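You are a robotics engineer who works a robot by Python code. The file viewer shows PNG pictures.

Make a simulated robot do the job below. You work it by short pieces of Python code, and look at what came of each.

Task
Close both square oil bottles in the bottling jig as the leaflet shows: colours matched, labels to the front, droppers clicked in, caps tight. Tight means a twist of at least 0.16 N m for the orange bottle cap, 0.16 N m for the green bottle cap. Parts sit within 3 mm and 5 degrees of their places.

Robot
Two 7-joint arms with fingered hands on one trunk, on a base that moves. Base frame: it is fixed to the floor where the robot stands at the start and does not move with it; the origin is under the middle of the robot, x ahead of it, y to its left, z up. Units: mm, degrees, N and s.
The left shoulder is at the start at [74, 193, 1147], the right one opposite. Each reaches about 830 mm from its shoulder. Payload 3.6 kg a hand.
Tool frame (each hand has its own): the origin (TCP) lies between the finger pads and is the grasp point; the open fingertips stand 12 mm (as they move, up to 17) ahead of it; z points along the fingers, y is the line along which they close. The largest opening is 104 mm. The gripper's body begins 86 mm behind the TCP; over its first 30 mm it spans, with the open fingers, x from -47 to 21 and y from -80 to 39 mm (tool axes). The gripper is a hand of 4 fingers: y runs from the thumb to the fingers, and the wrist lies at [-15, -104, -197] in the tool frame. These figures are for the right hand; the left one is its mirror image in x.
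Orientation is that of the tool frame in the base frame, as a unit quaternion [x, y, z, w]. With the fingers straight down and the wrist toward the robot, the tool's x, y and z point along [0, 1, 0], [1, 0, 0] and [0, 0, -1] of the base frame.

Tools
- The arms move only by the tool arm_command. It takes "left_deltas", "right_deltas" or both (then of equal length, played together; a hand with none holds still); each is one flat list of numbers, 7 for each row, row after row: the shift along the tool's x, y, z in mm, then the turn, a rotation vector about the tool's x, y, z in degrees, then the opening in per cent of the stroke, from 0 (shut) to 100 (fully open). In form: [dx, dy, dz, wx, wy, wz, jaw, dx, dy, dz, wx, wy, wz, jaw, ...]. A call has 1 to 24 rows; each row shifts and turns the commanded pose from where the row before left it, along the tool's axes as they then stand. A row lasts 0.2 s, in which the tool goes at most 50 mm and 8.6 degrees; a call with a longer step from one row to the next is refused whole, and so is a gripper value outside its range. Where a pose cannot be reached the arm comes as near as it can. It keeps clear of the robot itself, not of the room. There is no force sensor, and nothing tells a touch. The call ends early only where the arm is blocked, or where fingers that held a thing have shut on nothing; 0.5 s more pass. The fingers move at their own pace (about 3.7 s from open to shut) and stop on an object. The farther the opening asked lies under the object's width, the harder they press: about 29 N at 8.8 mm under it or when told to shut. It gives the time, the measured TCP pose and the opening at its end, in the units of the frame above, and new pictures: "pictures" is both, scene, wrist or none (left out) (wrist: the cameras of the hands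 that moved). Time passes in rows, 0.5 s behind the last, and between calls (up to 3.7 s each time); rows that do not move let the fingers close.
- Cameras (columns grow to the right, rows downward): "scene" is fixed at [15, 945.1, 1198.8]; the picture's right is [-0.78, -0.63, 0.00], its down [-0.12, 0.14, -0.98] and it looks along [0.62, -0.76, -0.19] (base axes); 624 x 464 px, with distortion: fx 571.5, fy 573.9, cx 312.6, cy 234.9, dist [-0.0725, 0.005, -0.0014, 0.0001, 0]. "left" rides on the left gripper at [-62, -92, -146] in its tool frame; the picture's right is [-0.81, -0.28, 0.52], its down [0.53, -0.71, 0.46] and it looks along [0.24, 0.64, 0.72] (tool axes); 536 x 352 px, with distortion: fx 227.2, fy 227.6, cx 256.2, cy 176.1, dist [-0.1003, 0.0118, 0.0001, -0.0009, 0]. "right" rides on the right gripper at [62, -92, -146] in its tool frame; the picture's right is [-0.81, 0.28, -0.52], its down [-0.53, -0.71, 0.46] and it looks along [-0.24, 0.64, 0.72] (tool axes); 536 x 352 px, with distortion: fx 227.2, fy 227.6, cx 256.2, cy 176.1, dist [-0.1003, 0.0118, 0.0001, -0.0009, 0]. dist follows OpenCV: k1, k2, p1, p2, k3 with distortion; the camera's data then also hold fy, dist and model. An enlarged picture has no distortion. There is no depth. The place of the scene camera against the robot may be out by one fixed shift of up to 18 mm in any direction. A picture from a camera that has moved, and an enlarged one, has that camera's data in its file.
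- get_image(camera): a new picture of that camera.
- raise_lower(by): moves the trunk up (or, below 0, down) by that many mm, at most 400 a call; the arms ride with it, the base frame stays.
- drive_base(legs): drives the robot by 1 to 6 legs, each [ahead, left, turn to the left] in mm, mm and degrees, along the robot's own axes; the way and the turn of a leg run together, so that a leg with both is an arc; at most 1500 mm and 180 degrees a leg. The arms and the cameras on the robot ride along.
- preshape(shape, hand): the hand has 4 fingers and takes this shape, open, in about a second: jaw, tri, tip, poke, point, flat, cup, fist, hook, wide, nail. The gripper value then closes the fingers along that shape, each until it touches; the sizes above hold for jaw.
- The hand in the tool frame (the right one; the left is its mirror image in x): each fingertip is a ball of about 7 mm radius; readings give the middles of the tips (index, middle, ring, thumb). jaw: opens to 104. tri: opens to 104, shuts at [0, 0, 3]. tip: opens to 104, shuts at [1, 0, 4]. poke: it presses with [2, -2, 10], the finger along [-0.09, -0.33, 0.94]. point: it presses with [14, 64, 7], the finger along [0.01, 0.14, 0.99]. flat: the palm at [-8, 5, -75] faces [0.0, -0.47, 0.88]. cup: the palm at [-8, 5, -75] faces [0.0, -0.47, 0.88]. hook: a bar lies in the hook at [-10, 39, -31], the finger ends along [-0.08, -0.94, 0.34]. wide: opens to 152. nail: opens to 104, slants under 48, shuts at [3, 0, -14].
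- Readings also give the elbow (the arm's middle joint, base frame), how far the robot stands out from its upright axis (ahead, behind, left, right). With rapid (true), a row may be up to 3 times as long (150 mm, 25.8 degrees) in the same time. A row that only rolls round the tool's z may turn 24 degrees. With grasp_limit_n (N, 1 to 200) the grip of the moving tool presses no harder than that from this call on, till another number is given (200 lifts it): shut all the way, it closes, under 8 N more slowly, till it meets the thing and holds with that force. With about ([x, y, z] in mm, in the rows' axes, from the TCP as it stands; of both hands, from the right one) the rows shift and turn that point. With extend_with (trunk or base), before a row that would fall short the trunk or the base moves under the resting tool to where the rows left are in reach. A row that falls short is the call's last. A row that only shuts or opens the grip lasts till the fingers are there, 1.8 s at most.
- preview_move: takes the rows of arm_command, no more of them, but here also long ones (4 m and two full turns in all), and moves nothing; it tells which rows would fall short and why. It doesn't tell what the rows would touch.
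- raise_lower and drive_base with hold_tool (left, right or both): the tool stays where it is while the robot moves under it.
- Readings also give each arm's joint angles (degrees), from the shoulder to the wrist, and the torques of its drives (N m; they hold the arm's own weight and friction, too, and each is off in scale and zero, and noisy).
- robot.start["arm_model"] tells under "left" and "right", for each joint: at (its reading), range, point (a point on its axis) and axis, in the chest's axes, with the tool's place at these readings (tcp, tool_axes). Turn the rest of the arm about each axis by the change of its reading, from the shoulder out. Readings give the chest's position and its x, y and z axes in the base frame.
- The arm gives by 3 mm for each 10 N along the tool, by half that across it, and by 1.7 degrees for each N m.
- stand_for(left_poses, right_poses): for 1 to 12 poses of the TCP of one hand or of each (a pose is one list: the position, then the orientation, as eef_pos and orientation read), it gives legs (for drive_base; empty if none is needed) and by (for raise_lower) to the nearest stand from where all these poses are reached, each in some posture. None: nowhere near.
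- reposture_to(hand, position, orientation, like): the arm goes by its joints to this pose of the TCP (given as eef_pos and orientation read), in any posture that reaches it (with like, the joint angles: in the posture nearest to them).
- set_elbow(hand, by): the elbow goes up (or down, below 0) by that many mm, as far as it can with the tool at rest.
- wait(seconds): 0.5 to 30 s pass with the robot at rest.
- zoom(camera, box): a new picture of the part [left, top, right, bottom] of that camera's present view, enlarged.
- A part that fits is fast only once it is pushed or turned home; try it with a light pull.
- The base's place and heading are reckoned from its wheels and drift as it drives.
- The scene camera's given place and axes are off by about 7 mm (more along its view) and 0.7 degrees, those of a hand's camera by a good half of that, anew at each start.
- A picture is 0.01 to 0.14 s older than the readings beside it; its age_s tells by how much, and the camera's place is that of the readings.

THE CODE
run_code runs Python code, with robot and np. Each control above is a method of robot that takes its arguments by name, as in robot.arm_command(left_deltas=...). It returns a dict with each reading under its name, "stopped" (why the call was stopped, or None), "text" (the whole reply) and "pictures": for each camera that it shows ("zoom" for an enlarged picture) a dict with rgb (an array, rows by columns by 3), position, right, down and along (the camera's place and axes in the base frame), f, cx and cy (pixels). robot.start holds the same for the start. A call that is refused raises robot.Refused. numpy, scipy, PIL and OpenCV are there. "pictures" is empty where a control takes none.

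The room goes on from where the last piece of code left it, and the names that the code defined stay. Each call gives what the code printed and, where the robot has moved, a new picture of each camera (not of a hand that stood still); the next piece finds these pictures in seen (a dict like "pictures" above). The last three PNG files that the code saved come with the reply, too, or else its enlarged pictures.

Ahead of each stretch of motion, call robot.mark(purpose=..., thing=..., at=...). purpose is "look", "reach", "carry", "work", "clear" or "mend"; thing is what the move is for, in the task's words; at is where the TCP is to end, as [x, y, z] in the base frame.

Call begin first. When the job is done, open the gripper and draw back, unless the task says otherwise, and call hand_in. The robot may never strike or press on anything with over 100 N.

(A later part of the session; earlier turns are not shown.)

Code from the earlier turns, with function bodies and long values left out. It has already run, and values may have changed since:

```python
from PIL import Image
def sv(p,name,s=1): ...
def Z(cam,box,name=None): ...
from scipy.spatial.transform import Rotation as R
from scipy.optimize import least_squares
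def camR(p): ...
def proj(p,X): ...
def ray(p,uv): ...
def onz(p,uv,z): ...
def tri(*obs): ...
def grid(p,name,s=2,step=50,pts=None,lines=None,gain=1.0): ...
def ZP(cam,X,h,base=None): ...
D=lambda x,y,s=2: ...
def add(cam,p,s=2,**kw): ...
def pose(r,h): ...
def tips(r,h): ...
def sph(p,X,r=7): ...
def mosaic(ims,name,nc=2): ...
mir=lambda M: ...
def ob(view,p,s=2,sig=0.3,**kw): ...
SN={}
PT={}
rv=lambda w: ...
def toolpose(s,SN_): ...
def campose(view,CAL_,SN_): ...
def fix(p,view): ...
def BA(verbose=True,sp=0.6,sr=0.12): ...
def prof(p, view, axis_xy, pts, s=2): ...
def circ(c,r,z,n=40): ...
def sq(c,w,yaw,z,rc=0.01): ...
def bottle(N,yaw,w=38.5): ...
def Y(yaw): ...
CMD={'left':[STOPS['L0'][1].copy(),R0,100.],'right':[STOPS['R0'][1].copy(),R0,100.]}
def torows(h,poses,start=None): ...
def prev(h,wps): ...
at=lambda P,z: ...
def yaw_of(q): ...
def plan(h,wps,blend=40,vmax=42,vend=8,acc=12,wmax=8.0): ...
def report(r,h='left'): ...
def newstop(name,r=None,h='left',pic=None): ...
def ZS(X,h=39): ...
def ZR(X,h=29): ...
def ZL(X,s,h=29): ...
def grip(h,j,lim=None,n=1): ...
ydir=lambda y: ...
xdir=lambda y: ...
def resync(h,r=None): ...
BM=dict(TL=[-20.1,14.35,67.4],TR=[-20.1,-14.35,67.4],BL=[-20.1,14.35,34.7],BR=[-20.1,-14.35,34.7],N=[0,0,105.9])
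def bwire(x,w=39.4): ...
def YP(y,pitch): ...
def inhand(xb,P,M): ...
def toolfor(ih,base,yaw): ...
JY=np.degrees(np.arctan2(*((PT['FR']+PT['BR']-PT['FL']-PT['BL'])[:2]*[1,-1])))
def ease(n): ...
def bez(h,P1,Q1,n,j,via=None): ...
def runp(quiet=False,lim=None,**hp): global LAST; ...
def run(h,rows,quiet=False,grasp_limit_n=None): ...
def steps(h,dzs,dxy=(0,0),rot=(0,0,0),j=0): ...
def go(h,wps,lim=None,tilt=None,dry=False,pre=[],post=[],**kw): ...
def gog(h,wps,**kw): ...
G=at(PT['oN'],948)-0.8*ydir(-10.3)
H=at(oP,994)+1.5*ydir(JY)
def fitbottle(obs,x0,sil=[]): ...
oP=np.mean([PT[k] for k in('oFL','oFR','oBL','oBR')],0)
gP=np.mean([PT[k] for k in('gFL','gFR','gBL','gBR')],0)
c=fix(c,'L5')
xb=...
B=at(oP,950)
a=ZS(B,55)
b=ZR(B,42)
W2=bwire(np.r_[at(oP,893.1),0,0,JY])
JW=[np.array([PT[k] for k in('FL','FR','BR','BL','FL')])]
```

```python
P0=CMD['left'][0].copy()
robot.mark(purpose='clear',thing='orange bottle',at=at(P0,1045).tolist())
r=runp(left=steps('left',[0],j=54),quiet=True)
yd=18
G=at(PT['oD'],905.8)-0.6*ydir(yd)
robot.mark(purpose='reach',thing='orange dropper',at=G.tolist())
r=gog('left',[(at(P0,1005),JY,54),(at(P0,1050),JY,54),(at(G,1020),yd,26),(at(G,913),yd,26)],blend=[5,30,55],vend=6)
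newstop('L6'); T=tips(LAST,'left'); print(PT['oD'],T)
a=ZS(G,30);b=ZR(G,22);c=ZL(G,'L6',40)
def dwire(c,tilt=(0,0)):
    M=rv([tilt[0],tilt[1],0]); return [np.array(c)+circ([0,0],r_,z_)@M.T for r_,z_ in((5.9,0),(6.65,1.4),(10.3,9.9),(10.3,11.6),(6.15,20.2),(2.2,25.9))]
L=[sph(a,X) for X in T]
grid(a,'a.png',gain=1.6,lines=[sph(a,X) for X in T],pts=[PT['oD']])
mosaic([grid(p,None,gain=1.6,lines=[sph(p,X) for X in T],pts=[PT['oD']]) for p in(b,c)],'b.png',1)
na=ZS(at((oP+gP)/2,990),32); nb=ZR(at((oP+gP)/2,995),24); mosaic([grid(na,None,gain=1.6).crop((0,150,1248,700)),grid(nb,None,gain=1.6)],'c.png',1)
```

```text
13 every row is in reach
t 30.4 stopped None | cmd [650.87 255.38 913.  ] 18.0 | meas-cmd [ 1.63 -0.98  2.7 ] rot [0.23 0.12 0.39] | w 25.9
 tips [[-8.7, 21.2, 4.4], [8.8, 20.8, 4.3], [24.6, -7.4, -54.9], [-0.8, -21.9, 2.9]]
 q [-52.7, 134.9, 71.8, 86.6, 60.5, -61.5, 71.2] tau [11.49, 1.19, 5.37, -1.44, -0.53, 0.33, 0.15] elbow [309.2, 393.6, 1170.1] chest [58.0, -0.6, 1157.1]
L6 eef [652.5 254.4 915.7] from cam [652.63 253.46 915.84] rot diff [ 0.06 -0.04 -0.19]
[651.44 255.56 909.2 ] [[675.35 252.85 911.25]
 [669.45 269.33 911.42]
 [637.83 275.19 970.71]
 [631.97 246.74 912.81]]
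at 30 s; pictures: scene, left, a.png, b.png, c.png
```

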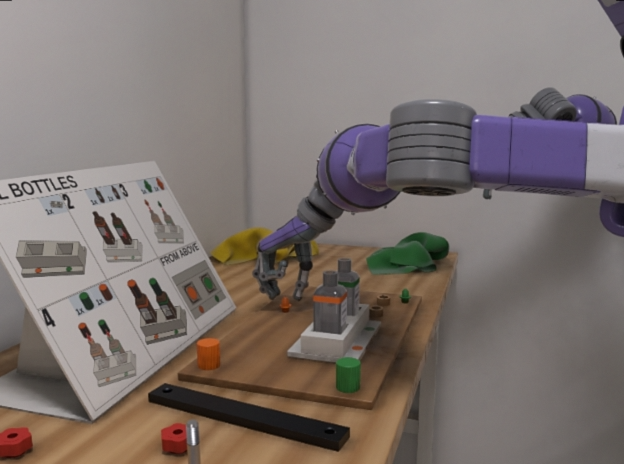

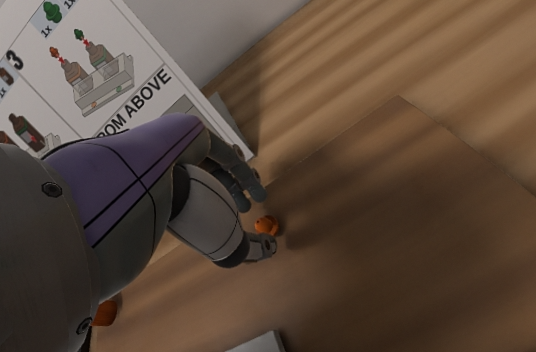

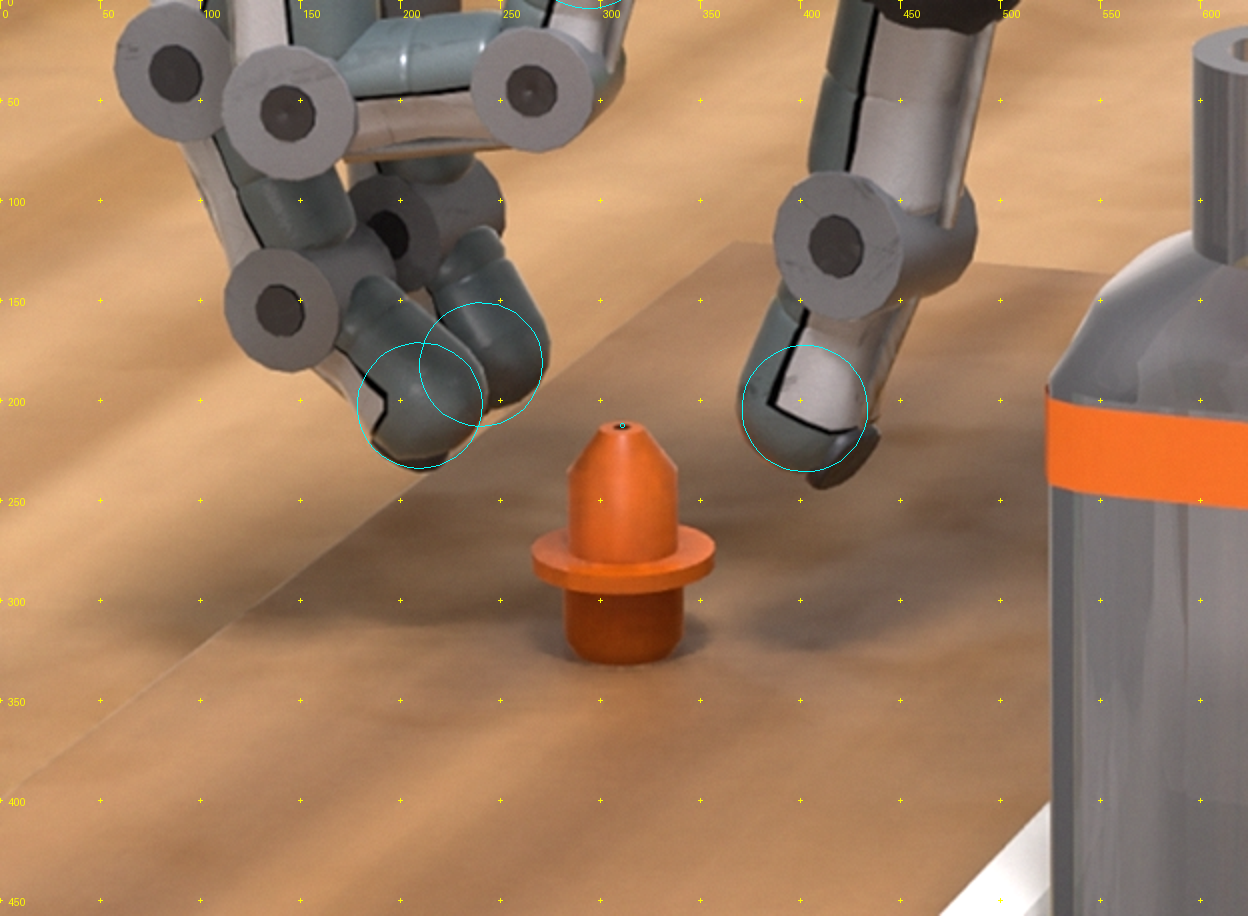

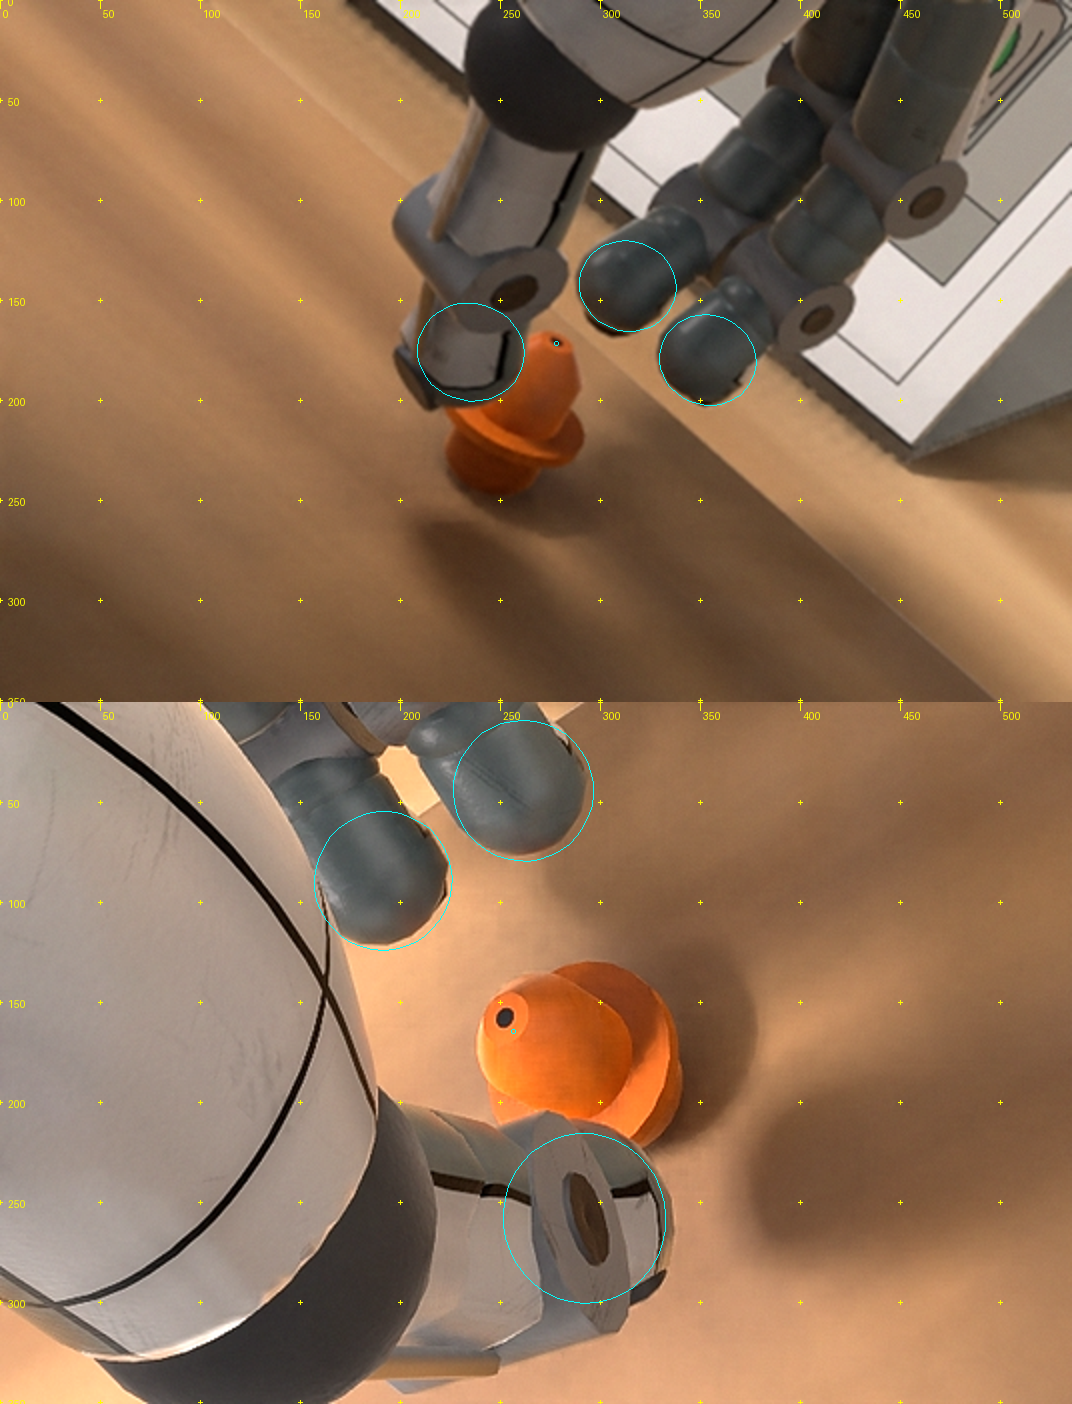

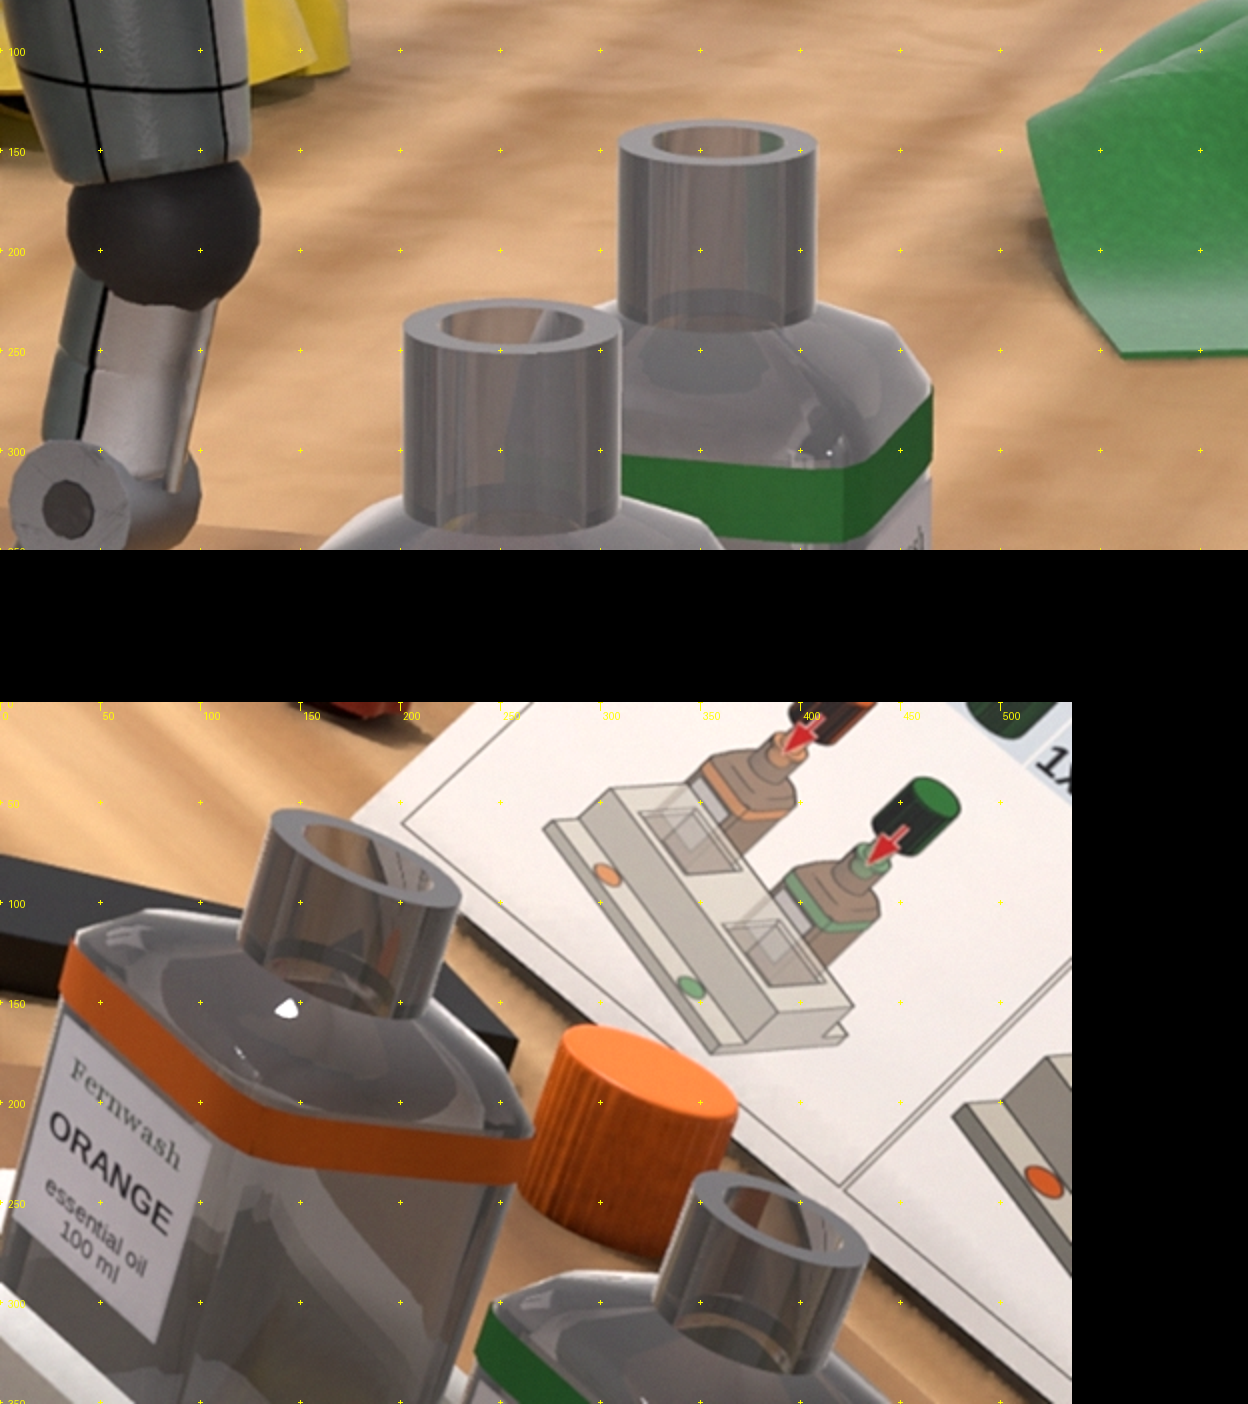

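```python
def T2(a,ua,b,ub): return tri((a,D(*ua)),(b,D(*ub)))
m=T2(a,(422,400),b,(626,283)); i_=T2(a,(490,349),b,(707,358)); t=T2(a,(806,410),b,(465,356)); d=T2(a,(622,426),b,(556,342))
print(m,i_,t,d,sep='\n')
Mq=Y(yd).inv()
for X in (i_,m,t): print(Mq.apply(X[0]-d[0]))
oM=T2(na,(513,475),nb,(367,155)); gM=T2(na,(717,292),nb,(780,516)); print(oM,gM); oM=oM[0]; gM=gM[0]
P,M=toolpose('L6',SN); X=onz(c,D(505,1017-702),909.2); print('dropper tip by left cam',X,M.T@(X-P))
```

```text
(array([668.95, 269.41, 912.05]), array([0.15, 0.15]))
(array([674.39, 252.03, 912.67]), array([0.45, 0.45]))
(array([631.53, 246.74, 912.39]), array([0.4, 0.4]))
(array([651.36, 255.73, 909.33]), array([0.1, 0.1]))
[-10.63  20.76  -3.33]
[ 7.58 20.95 -2.72]
[ -2.42 -21.64  -3.06]
(array([483.95, 348.52, 999.03]), array([0.09, 0.09])) (array([513.47, 274.5 , 998.95]), array([0.08, 0.08]))
dropper tip by left cam [653.08 256.5  909.2 ] [2.25 1.3  6.58]
at 30 s; pictures: none, as the robot has not moved
```

```python
dx=1.8*xdir(yd)
ps=steps('left',[-4,-4,-2],dx[:2],j=21); ps+= [(ps[-1][0],ps[-1][1],0)]*3
r=runp(left=ps,lim=6)
T=tips(LAST,'left'); print(T); newstop('L7')
a=ZS(G,30);b=ZR(G,22);c=ZL(G,'L7',40)
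DW=dwire(PT['oD']-[0,0,25.9])
grid(a,'a.png',gain=1.6,lines=DW)
mosaic([grid(p,None,gain=1.6,lines=DW) for p in(b,c)],'b.png',1)
```

```text
t 33.1 stopped None | cmd [650.31 257.09 903.  ] 18.0 | meas-cmd [-0.01  1.11  1.1 ] rot [0.16 0.03 0.39] | w 7.6
 tips [[-9.4, 8.7, 3.5], [9.1, 8.8, 3.5], [24.4, -6.9, -61.1], [-0.7, -11.9, 3.0]]
 q [-51.7, 135.0, 68.5, 86.6, 60.6, -59.1, 72.5] tau [11.27, 1.65, 5.08, -1.4, -0.29, 0.34, 0.08] elbow [314.6, 394.3, 1171.0] chest [57.2, -0.9, 1156.9]
[[661.52 252.03 900.58]
 [655.78 269.62 900.63]
 [636.08 279.01 965.26]
 [639.23 253.79 901.09]]
L7 eef [650.3 258.2 904.1] from cam [651.28 257.13 904.83] rot diff [ 0.06 -0.09 -0.17]
at 33 s; pictures: scene, left, a.png, b.png
```

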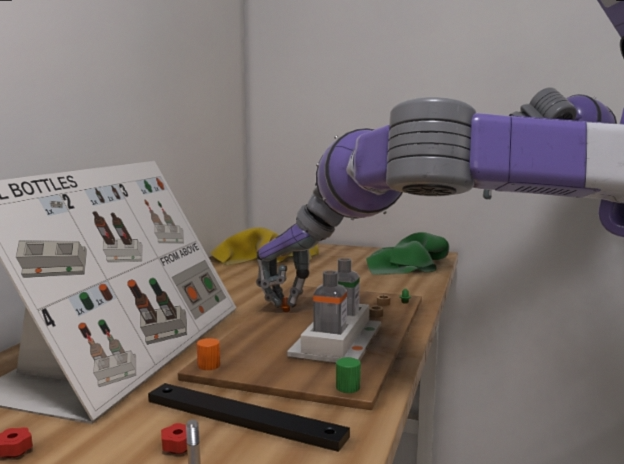

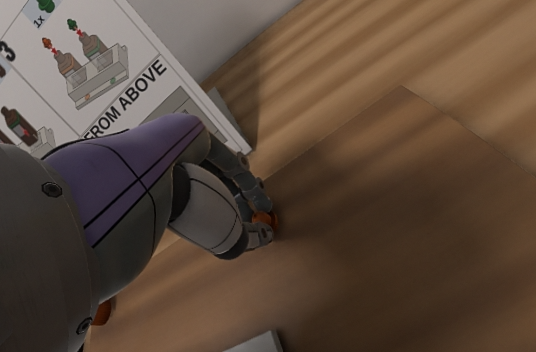

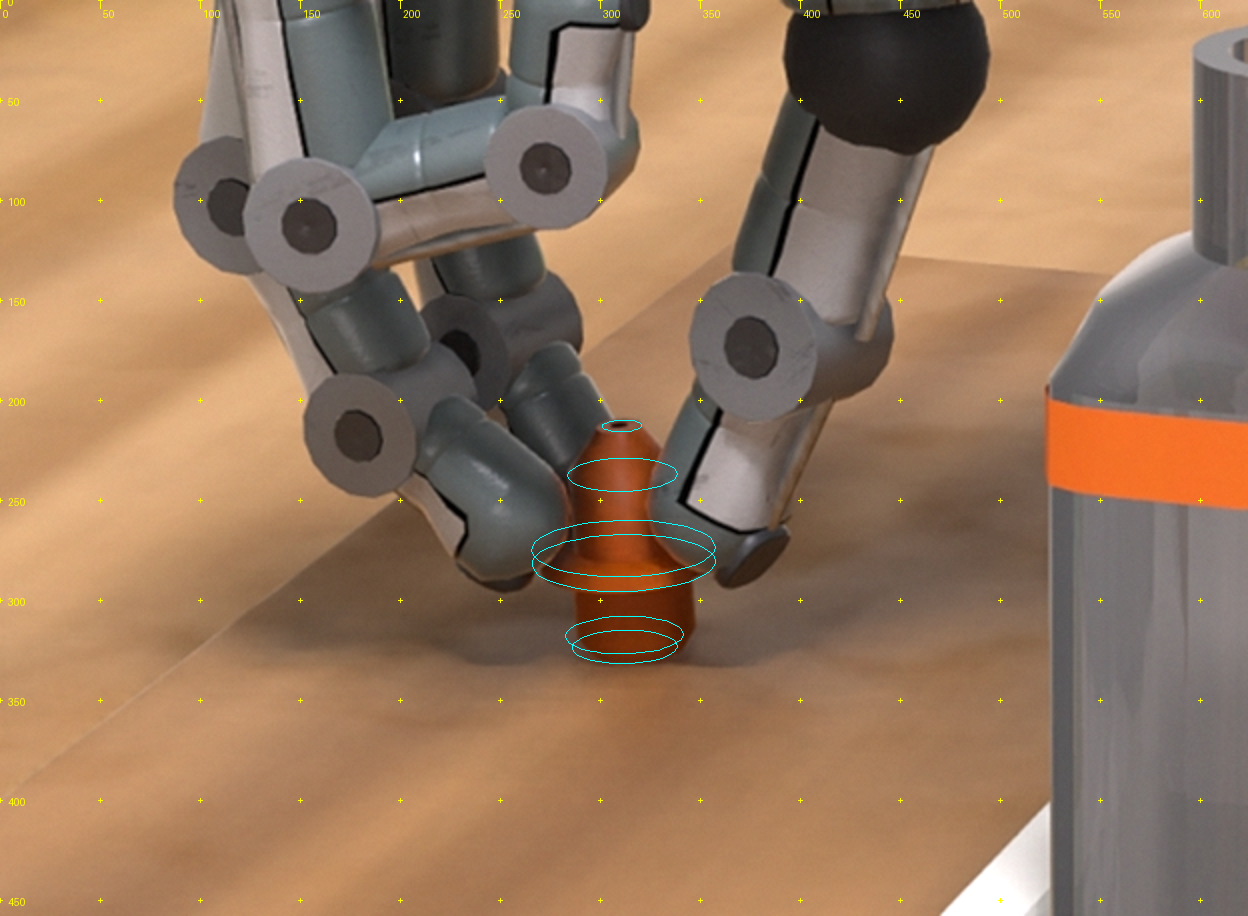

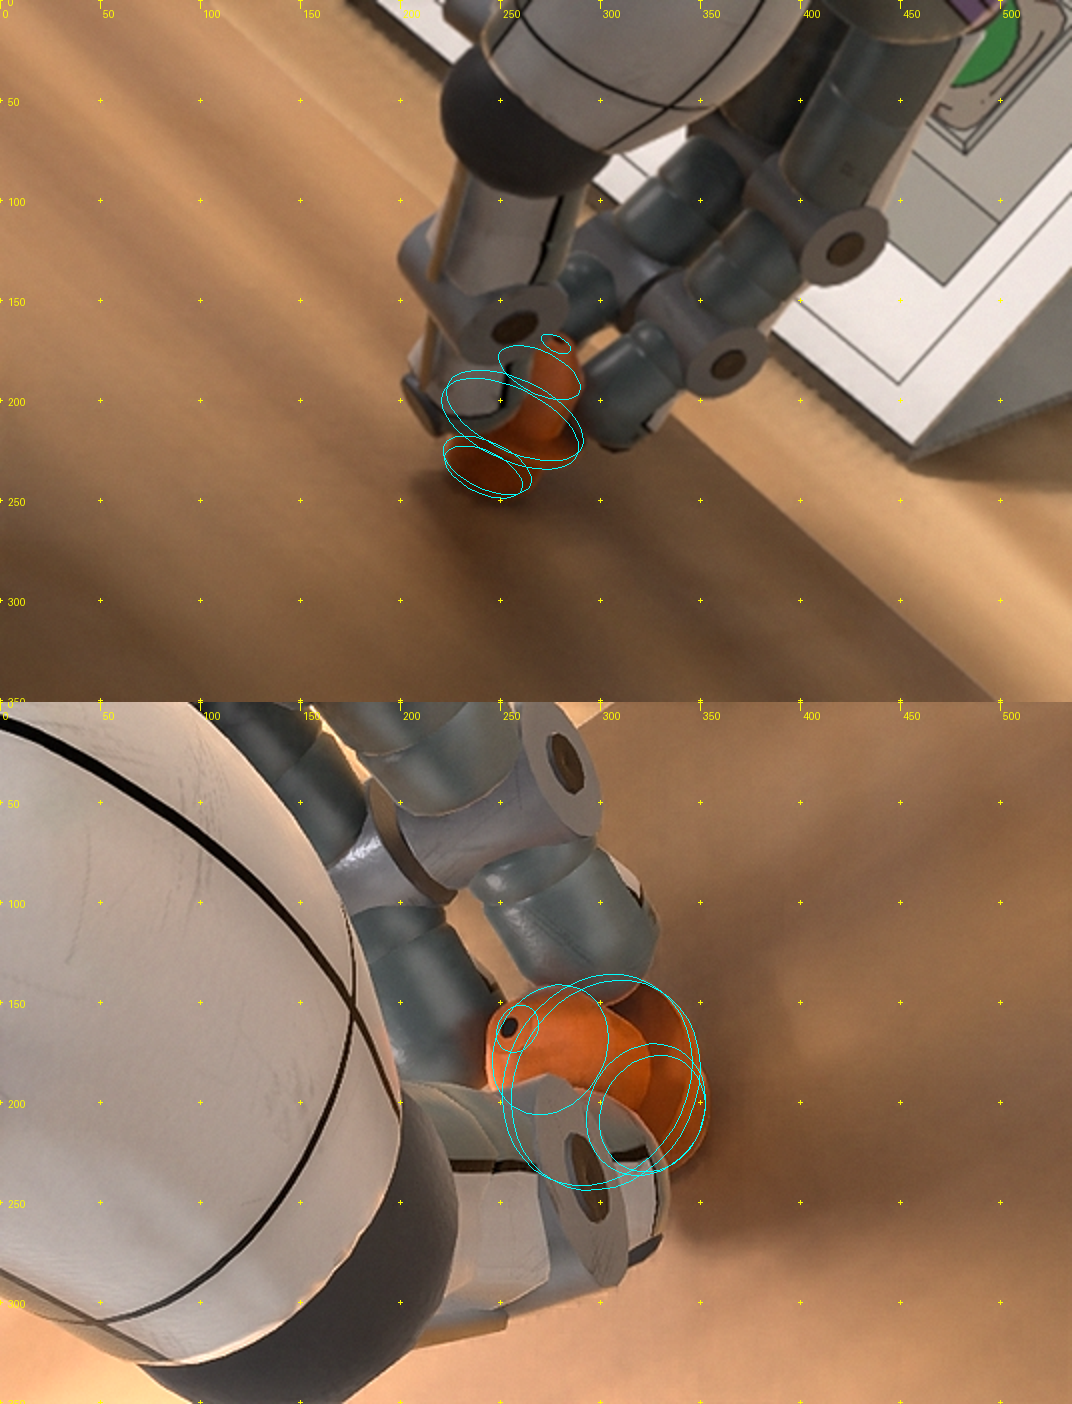

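```python
P0=CMD['left'][0].copy(); H=at(oM,1025)+1.0*ydir(yd)
robot.mark(purpose='carry',thing='orange dropper',at=at(H,1010).tolist())
pre=steps('left',[3,7]); 
r=gog('left',[(at(P0,930),yd,0),(at(P0+[-15,10,0],1042),yd,0),(at(H,1042),yd,0),(H,yd,0)],blend=[5,55,15],vmax=34,vend=4,acc=8)
newstop('L8'); B=at(oM,1012)
a=ZS(B,26);b=ZR(B,17);c=ZL(B,'L8',40)
MW=[circ(oM,10.45,999),circ(oM,6.8,999)]
grid(a,'a.png',gain=1.8,lines=MW)
mosaic([grid(p,None,gain=1.8,lines=MW) for p in(b,c)],'b.png',1)
```

```text
14 every row is in reach
t 36.3 stopped None | cmd [ 484.9   348.83 1025.  ] 18.0 | meas-cmd [ 0.8   1.97 -1.5 ] rot [ 0.37 -0.27  0.3 ] | w 5.7
 tips [[-9.3, 10.0, 4.3], [9.0, 6.2, 2.6], [25.3, -4.0, -64.4], [-0.2, -10.4, 3.0]]
 q [-27.0, 99.6, 68.7, 121.5, 68.4, -77.9, 60.4] tau [6.02, 5.09, 5.02, -1.14, -0.44, 0.47, 0.07] elbow [145.0, 497.4, 1178.5] chest [57.1, 0.2, 1156.3]
L8 eef [ 485.7  350.8 1023.5] from cam [ 486.5   348.93 1025.3 ] rot diff [-0.18 -0.08 -0.09]
at 36 s; pictures: scene, left, a.png, b.png
```

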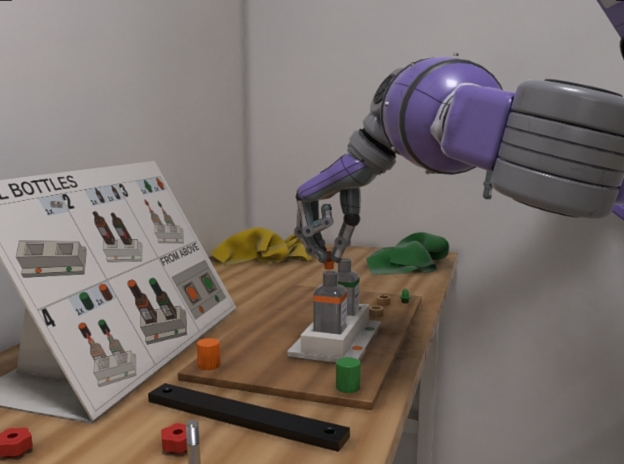

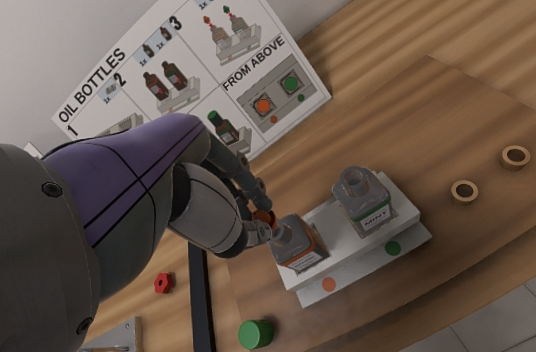

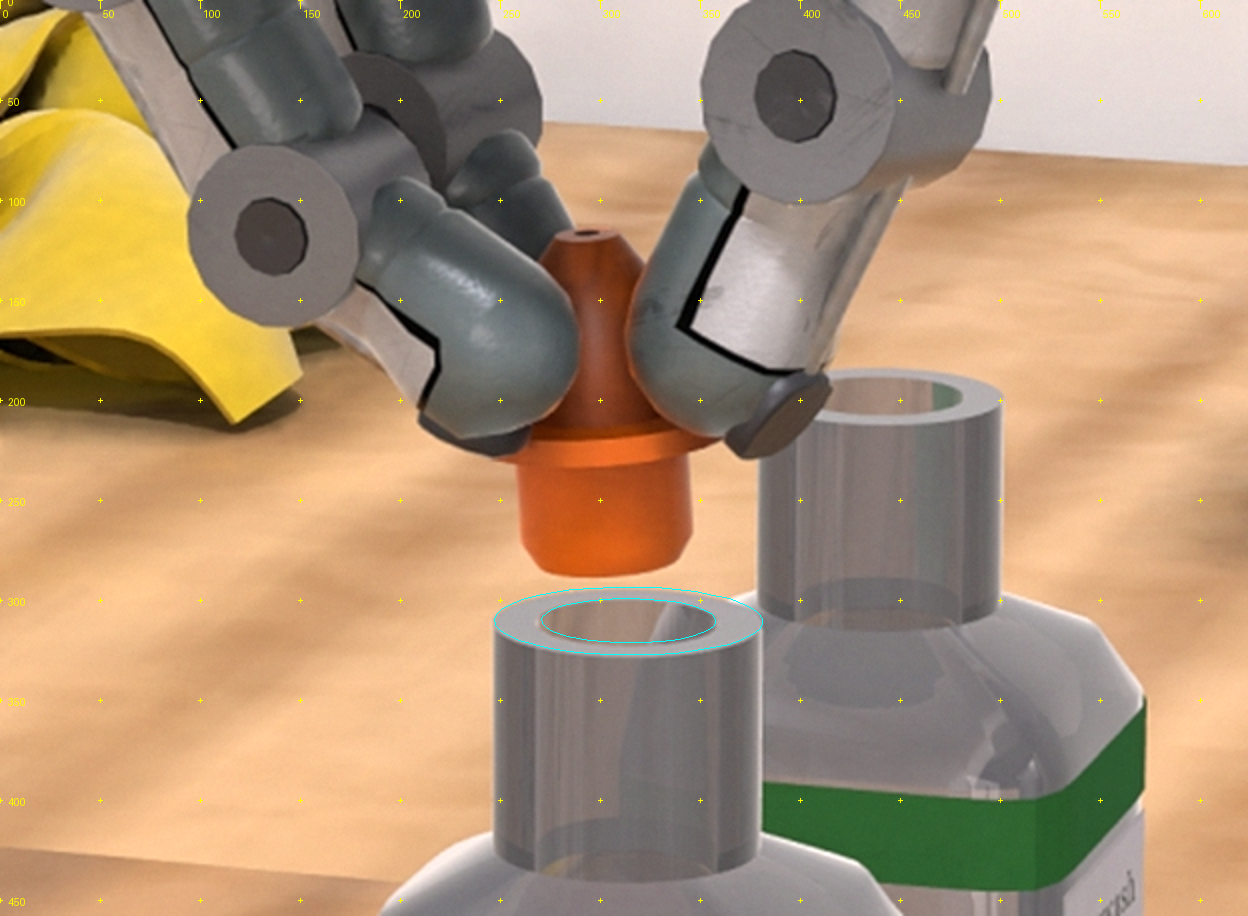

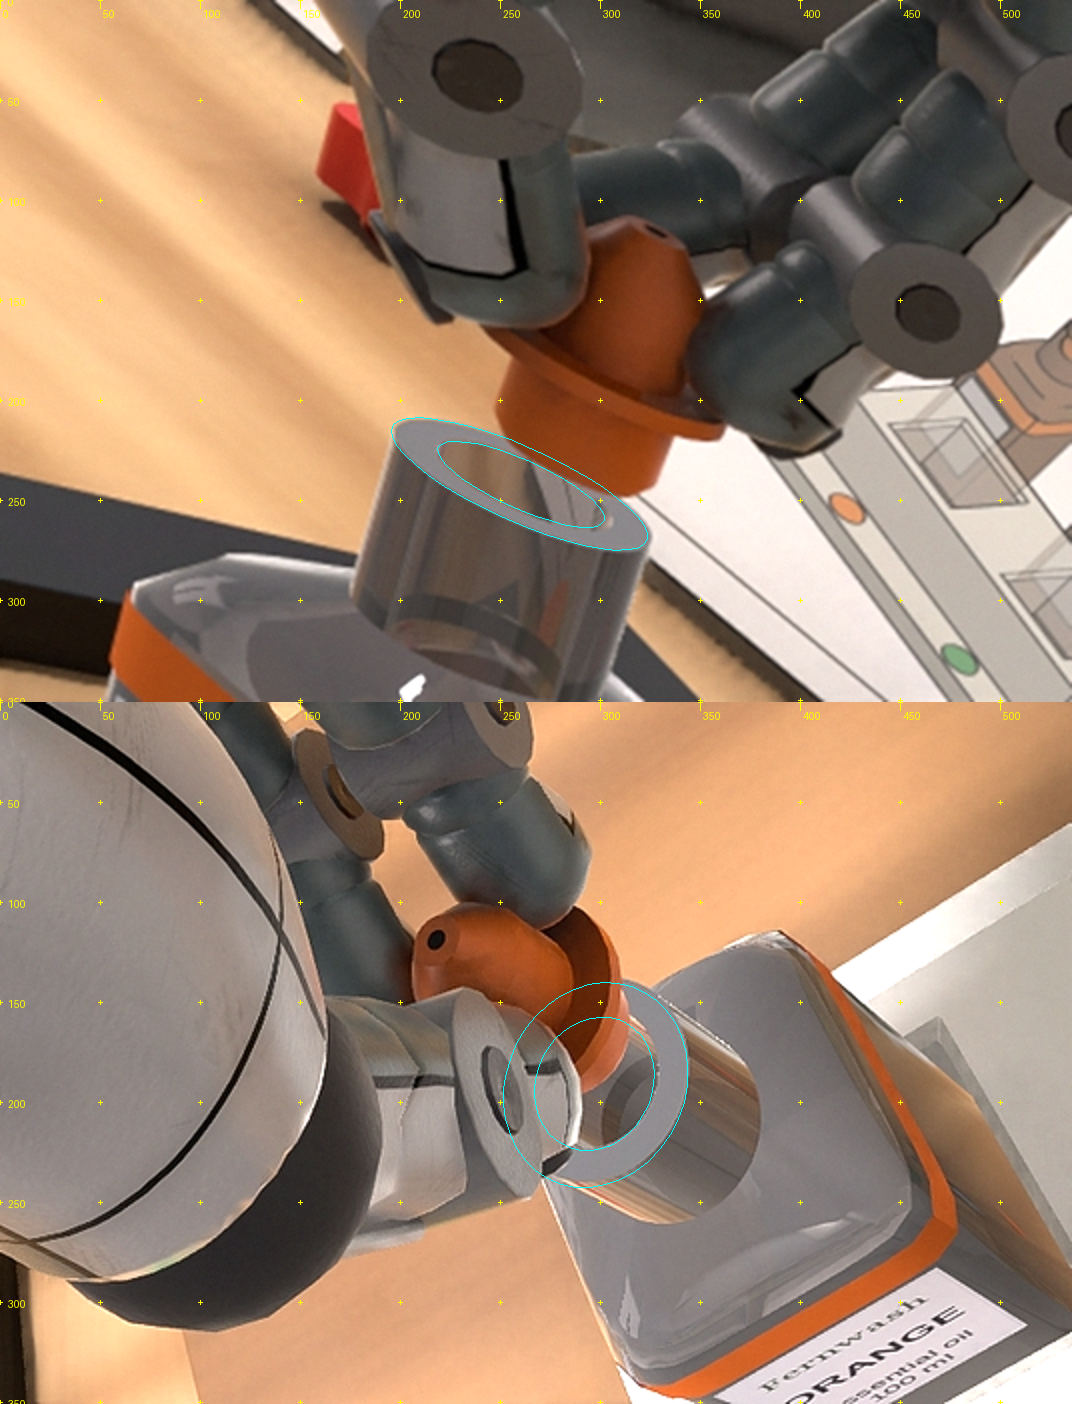

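```python
def fitaxis(pts,sil,x0,r0):
    """pts: (pic,uv,height on axis); sil: (pic,[uv]) on a cylinder of radius r"""
    def res(x):
        ax=rv([x[3],x[4],0])[:,2]; r=[]
        for p,uv,hh in pts:
            o,d=ray(p,D(*uv)); r+=list(np.cross(x[:3]+hh*ax-o,d))
        for p,L in sil:
            for uv in L:
                o,d=ray(p,D(*uv)); n=np.cross(ax,d); n/=np.linalg.norm(n); r.append(abs((o-x[:3])@n)-x[5])
        return np.array(r+[(x[5]-r0)*.3])
    s=least_squares(res,np.r_[x0,0,0,r0]); print('base',s.x[:3],'tilt',s.x[3:5],'r',s.x[5].round(2),'maxres',np.abs(s.fun).max().round(2)); return s.x
xd=fitaxis([(a,(588,233),25.9),(b,(658,232),25.9)],[(a,[(517,475),(520,535),(688,462),(693,525)]),(b,[(510,368),(497,405),(672,440),(657,482)])],at(oM,1004),6.7)
print('off',xd[:3]-oM)
DW=dwire(xd[:3],xd[3:5]); mosaic([grid(a,None,gain=1.8,step=0,lines=DW).crop((200,100,1000,750)),grid(b,None,gain=1.8,step=0,lines=DW).crop((200,50,1000,700))],'a.png')
```

```text
base [ 486.8   347.45 1003.62] tilt [-2.15  3.2 ] r 6.68 maxres 0.17
off [ 2.85 -1.07  4.59]
at 36 s; pictures: a.png
```

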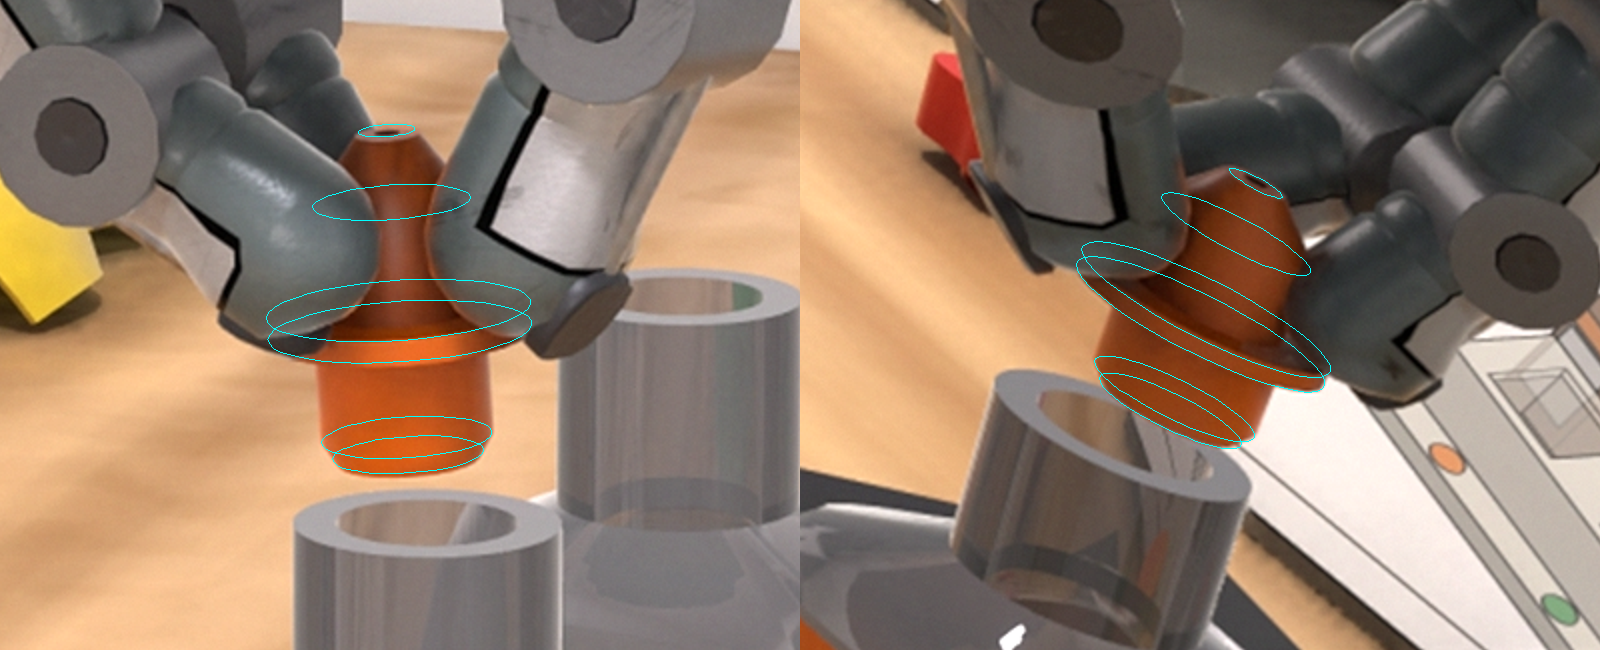

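```python
def align(x,target,n=3,j=0,gain=1.0,h='left'):
    p,q,_=CMD[h]; Rr=R.from_rotvec(np.radians([-x[3]*gain,-x[4]*gain,0])); pm=pose(LAST,h)[0]
    dp=np.array(target)+Rr.apply(pm-x[:3])-pm
    return bez(h,p+dp,Rr*q,n,j)
r=runp(left=align(xd,at(oM,1000.2)))
a=ZS(B,26);b=ZR(B,17)
def two(a,b,L=None,name='a.png',gain=1.8):
    mosaic([grid(a,None,gain=gain,lines=L),grid(b,None,gain=gain,lines=L)],name,1)
two(a,b,MW+dwire(at(oM,1000.2)))
```

```text
t 37.4 stopped None | cmd [ 480.94  349.16 1021.59] 18.0 | meas-cmd [-0.24  1.24 -0.19] rot [-0.07 -0.17  0.23] | w 4.9
 tips [[-9.3, 10.0, 4.3], [9.0, 6.2, 2.6], [25.3, -4.0, -64.4], [-0.2, -10.4, 3.0]]
 q [-27.0, 97.6, 68.1, 125.8, 63.3, -77.7, 62.9] tau [6.29, 4.76, 4.81, -0.78, -0.49, 0.26, 0.1] elbow [138.1, 497.0, 1178.7] chest [57.2, 0.2, 1156.3]
at 37 s; pictures: scene, left, a.png
```

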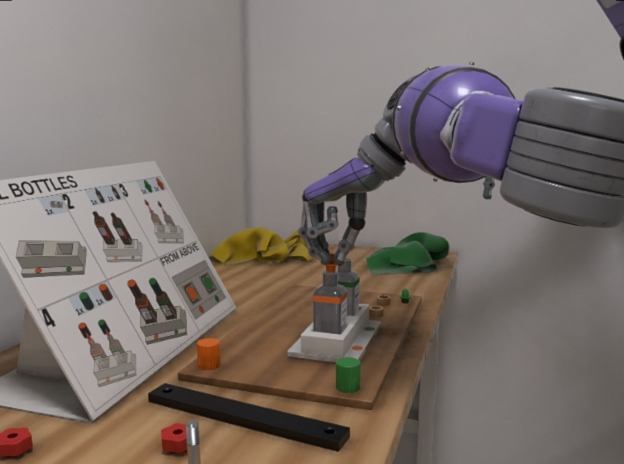

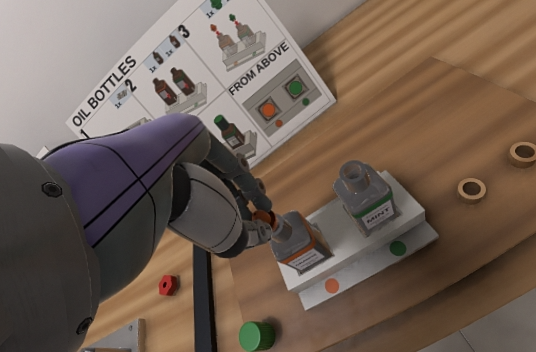

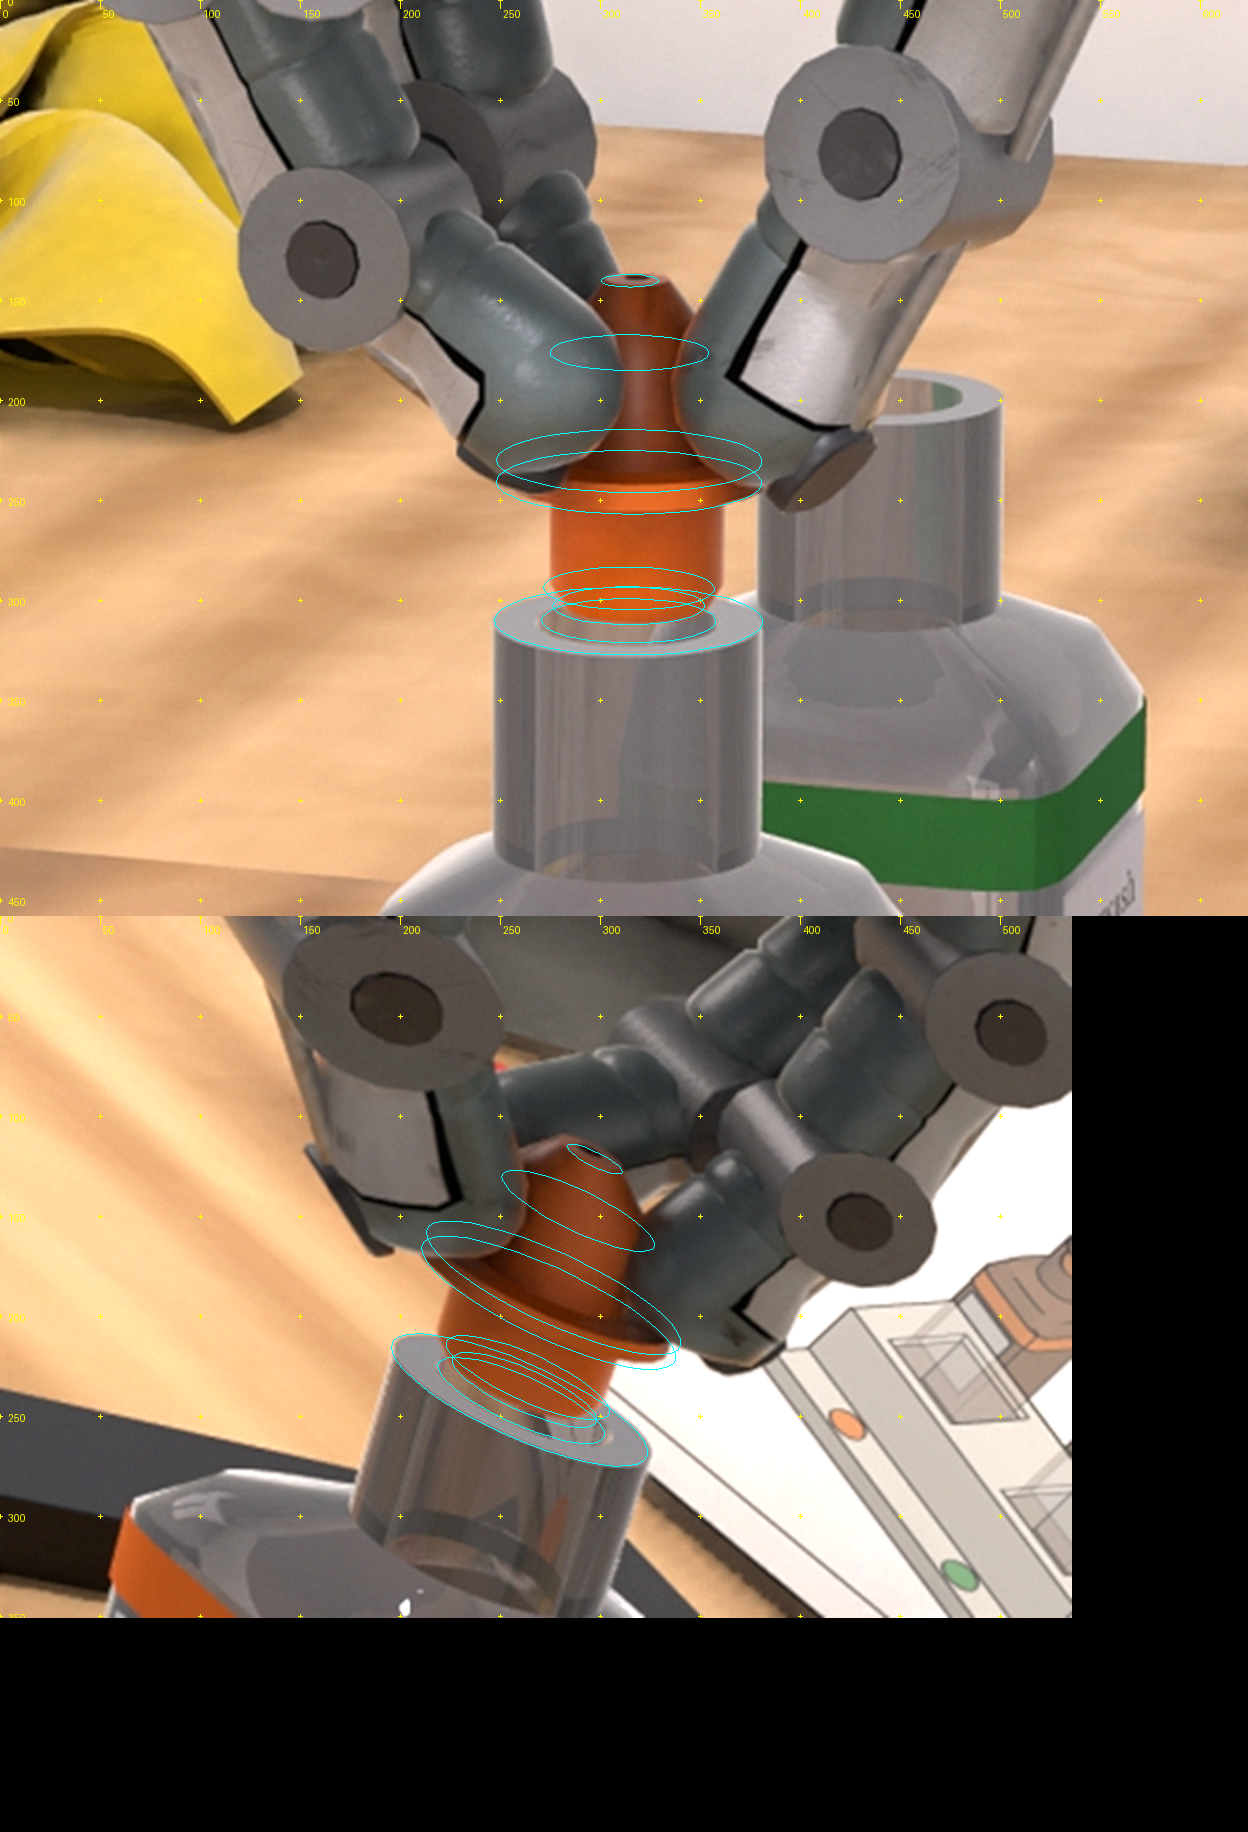

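```python
robot.mark(purpose='work',thing='orange dropper',at=(CMD['left'][0]-[0,0,12]).tolist())
r=runp(left=steps('left',[-1,-1.5,-1.5,-2,-2,-2,-1.5],(0.45,0.35)))
a=ZS(B,26);b=ZR(B,17)
def two(a,b,L=None,name='a.png',gain=1.8):
    A=grid(a,None,gain=gain,lines=L);B_=grid(b,None,gain=gain,lines=L)
    M=Image.new('RGB',(1248,916+702)); M.paste(A,(0,0)); M.paste(B_,(0,916)); M.save(name)
two(a,b,MW[:1]+dwire(at(oM,989.1))[-1:])
```

```text
t 38.9 stopped None | cmd [ 481.39  349.51 1010.09] 18.0 | meas-cmd [-0.79  1.49 -0.19] rot [ 0.15 -0.46  0.16] | w 5.3
 tips [[-9.3, 10.0, 4.3], [9.0, 6.2, 2.6], [25.3, -4.0, -64.4], [-0.2, -10.4, 3.0]]
 q [-27.9, 97.1, 66.9, 126.3, 61.6, -76.3, 63.8] tau [4.71, 4.19, 3.78, -0.18, -0.33, -0.05, 0.06] elbow [140.6, 499.9, 1171.4] chest [57.0, 0.0, 1156.4]
at 39 s; pictures: scene, left, a.png
```

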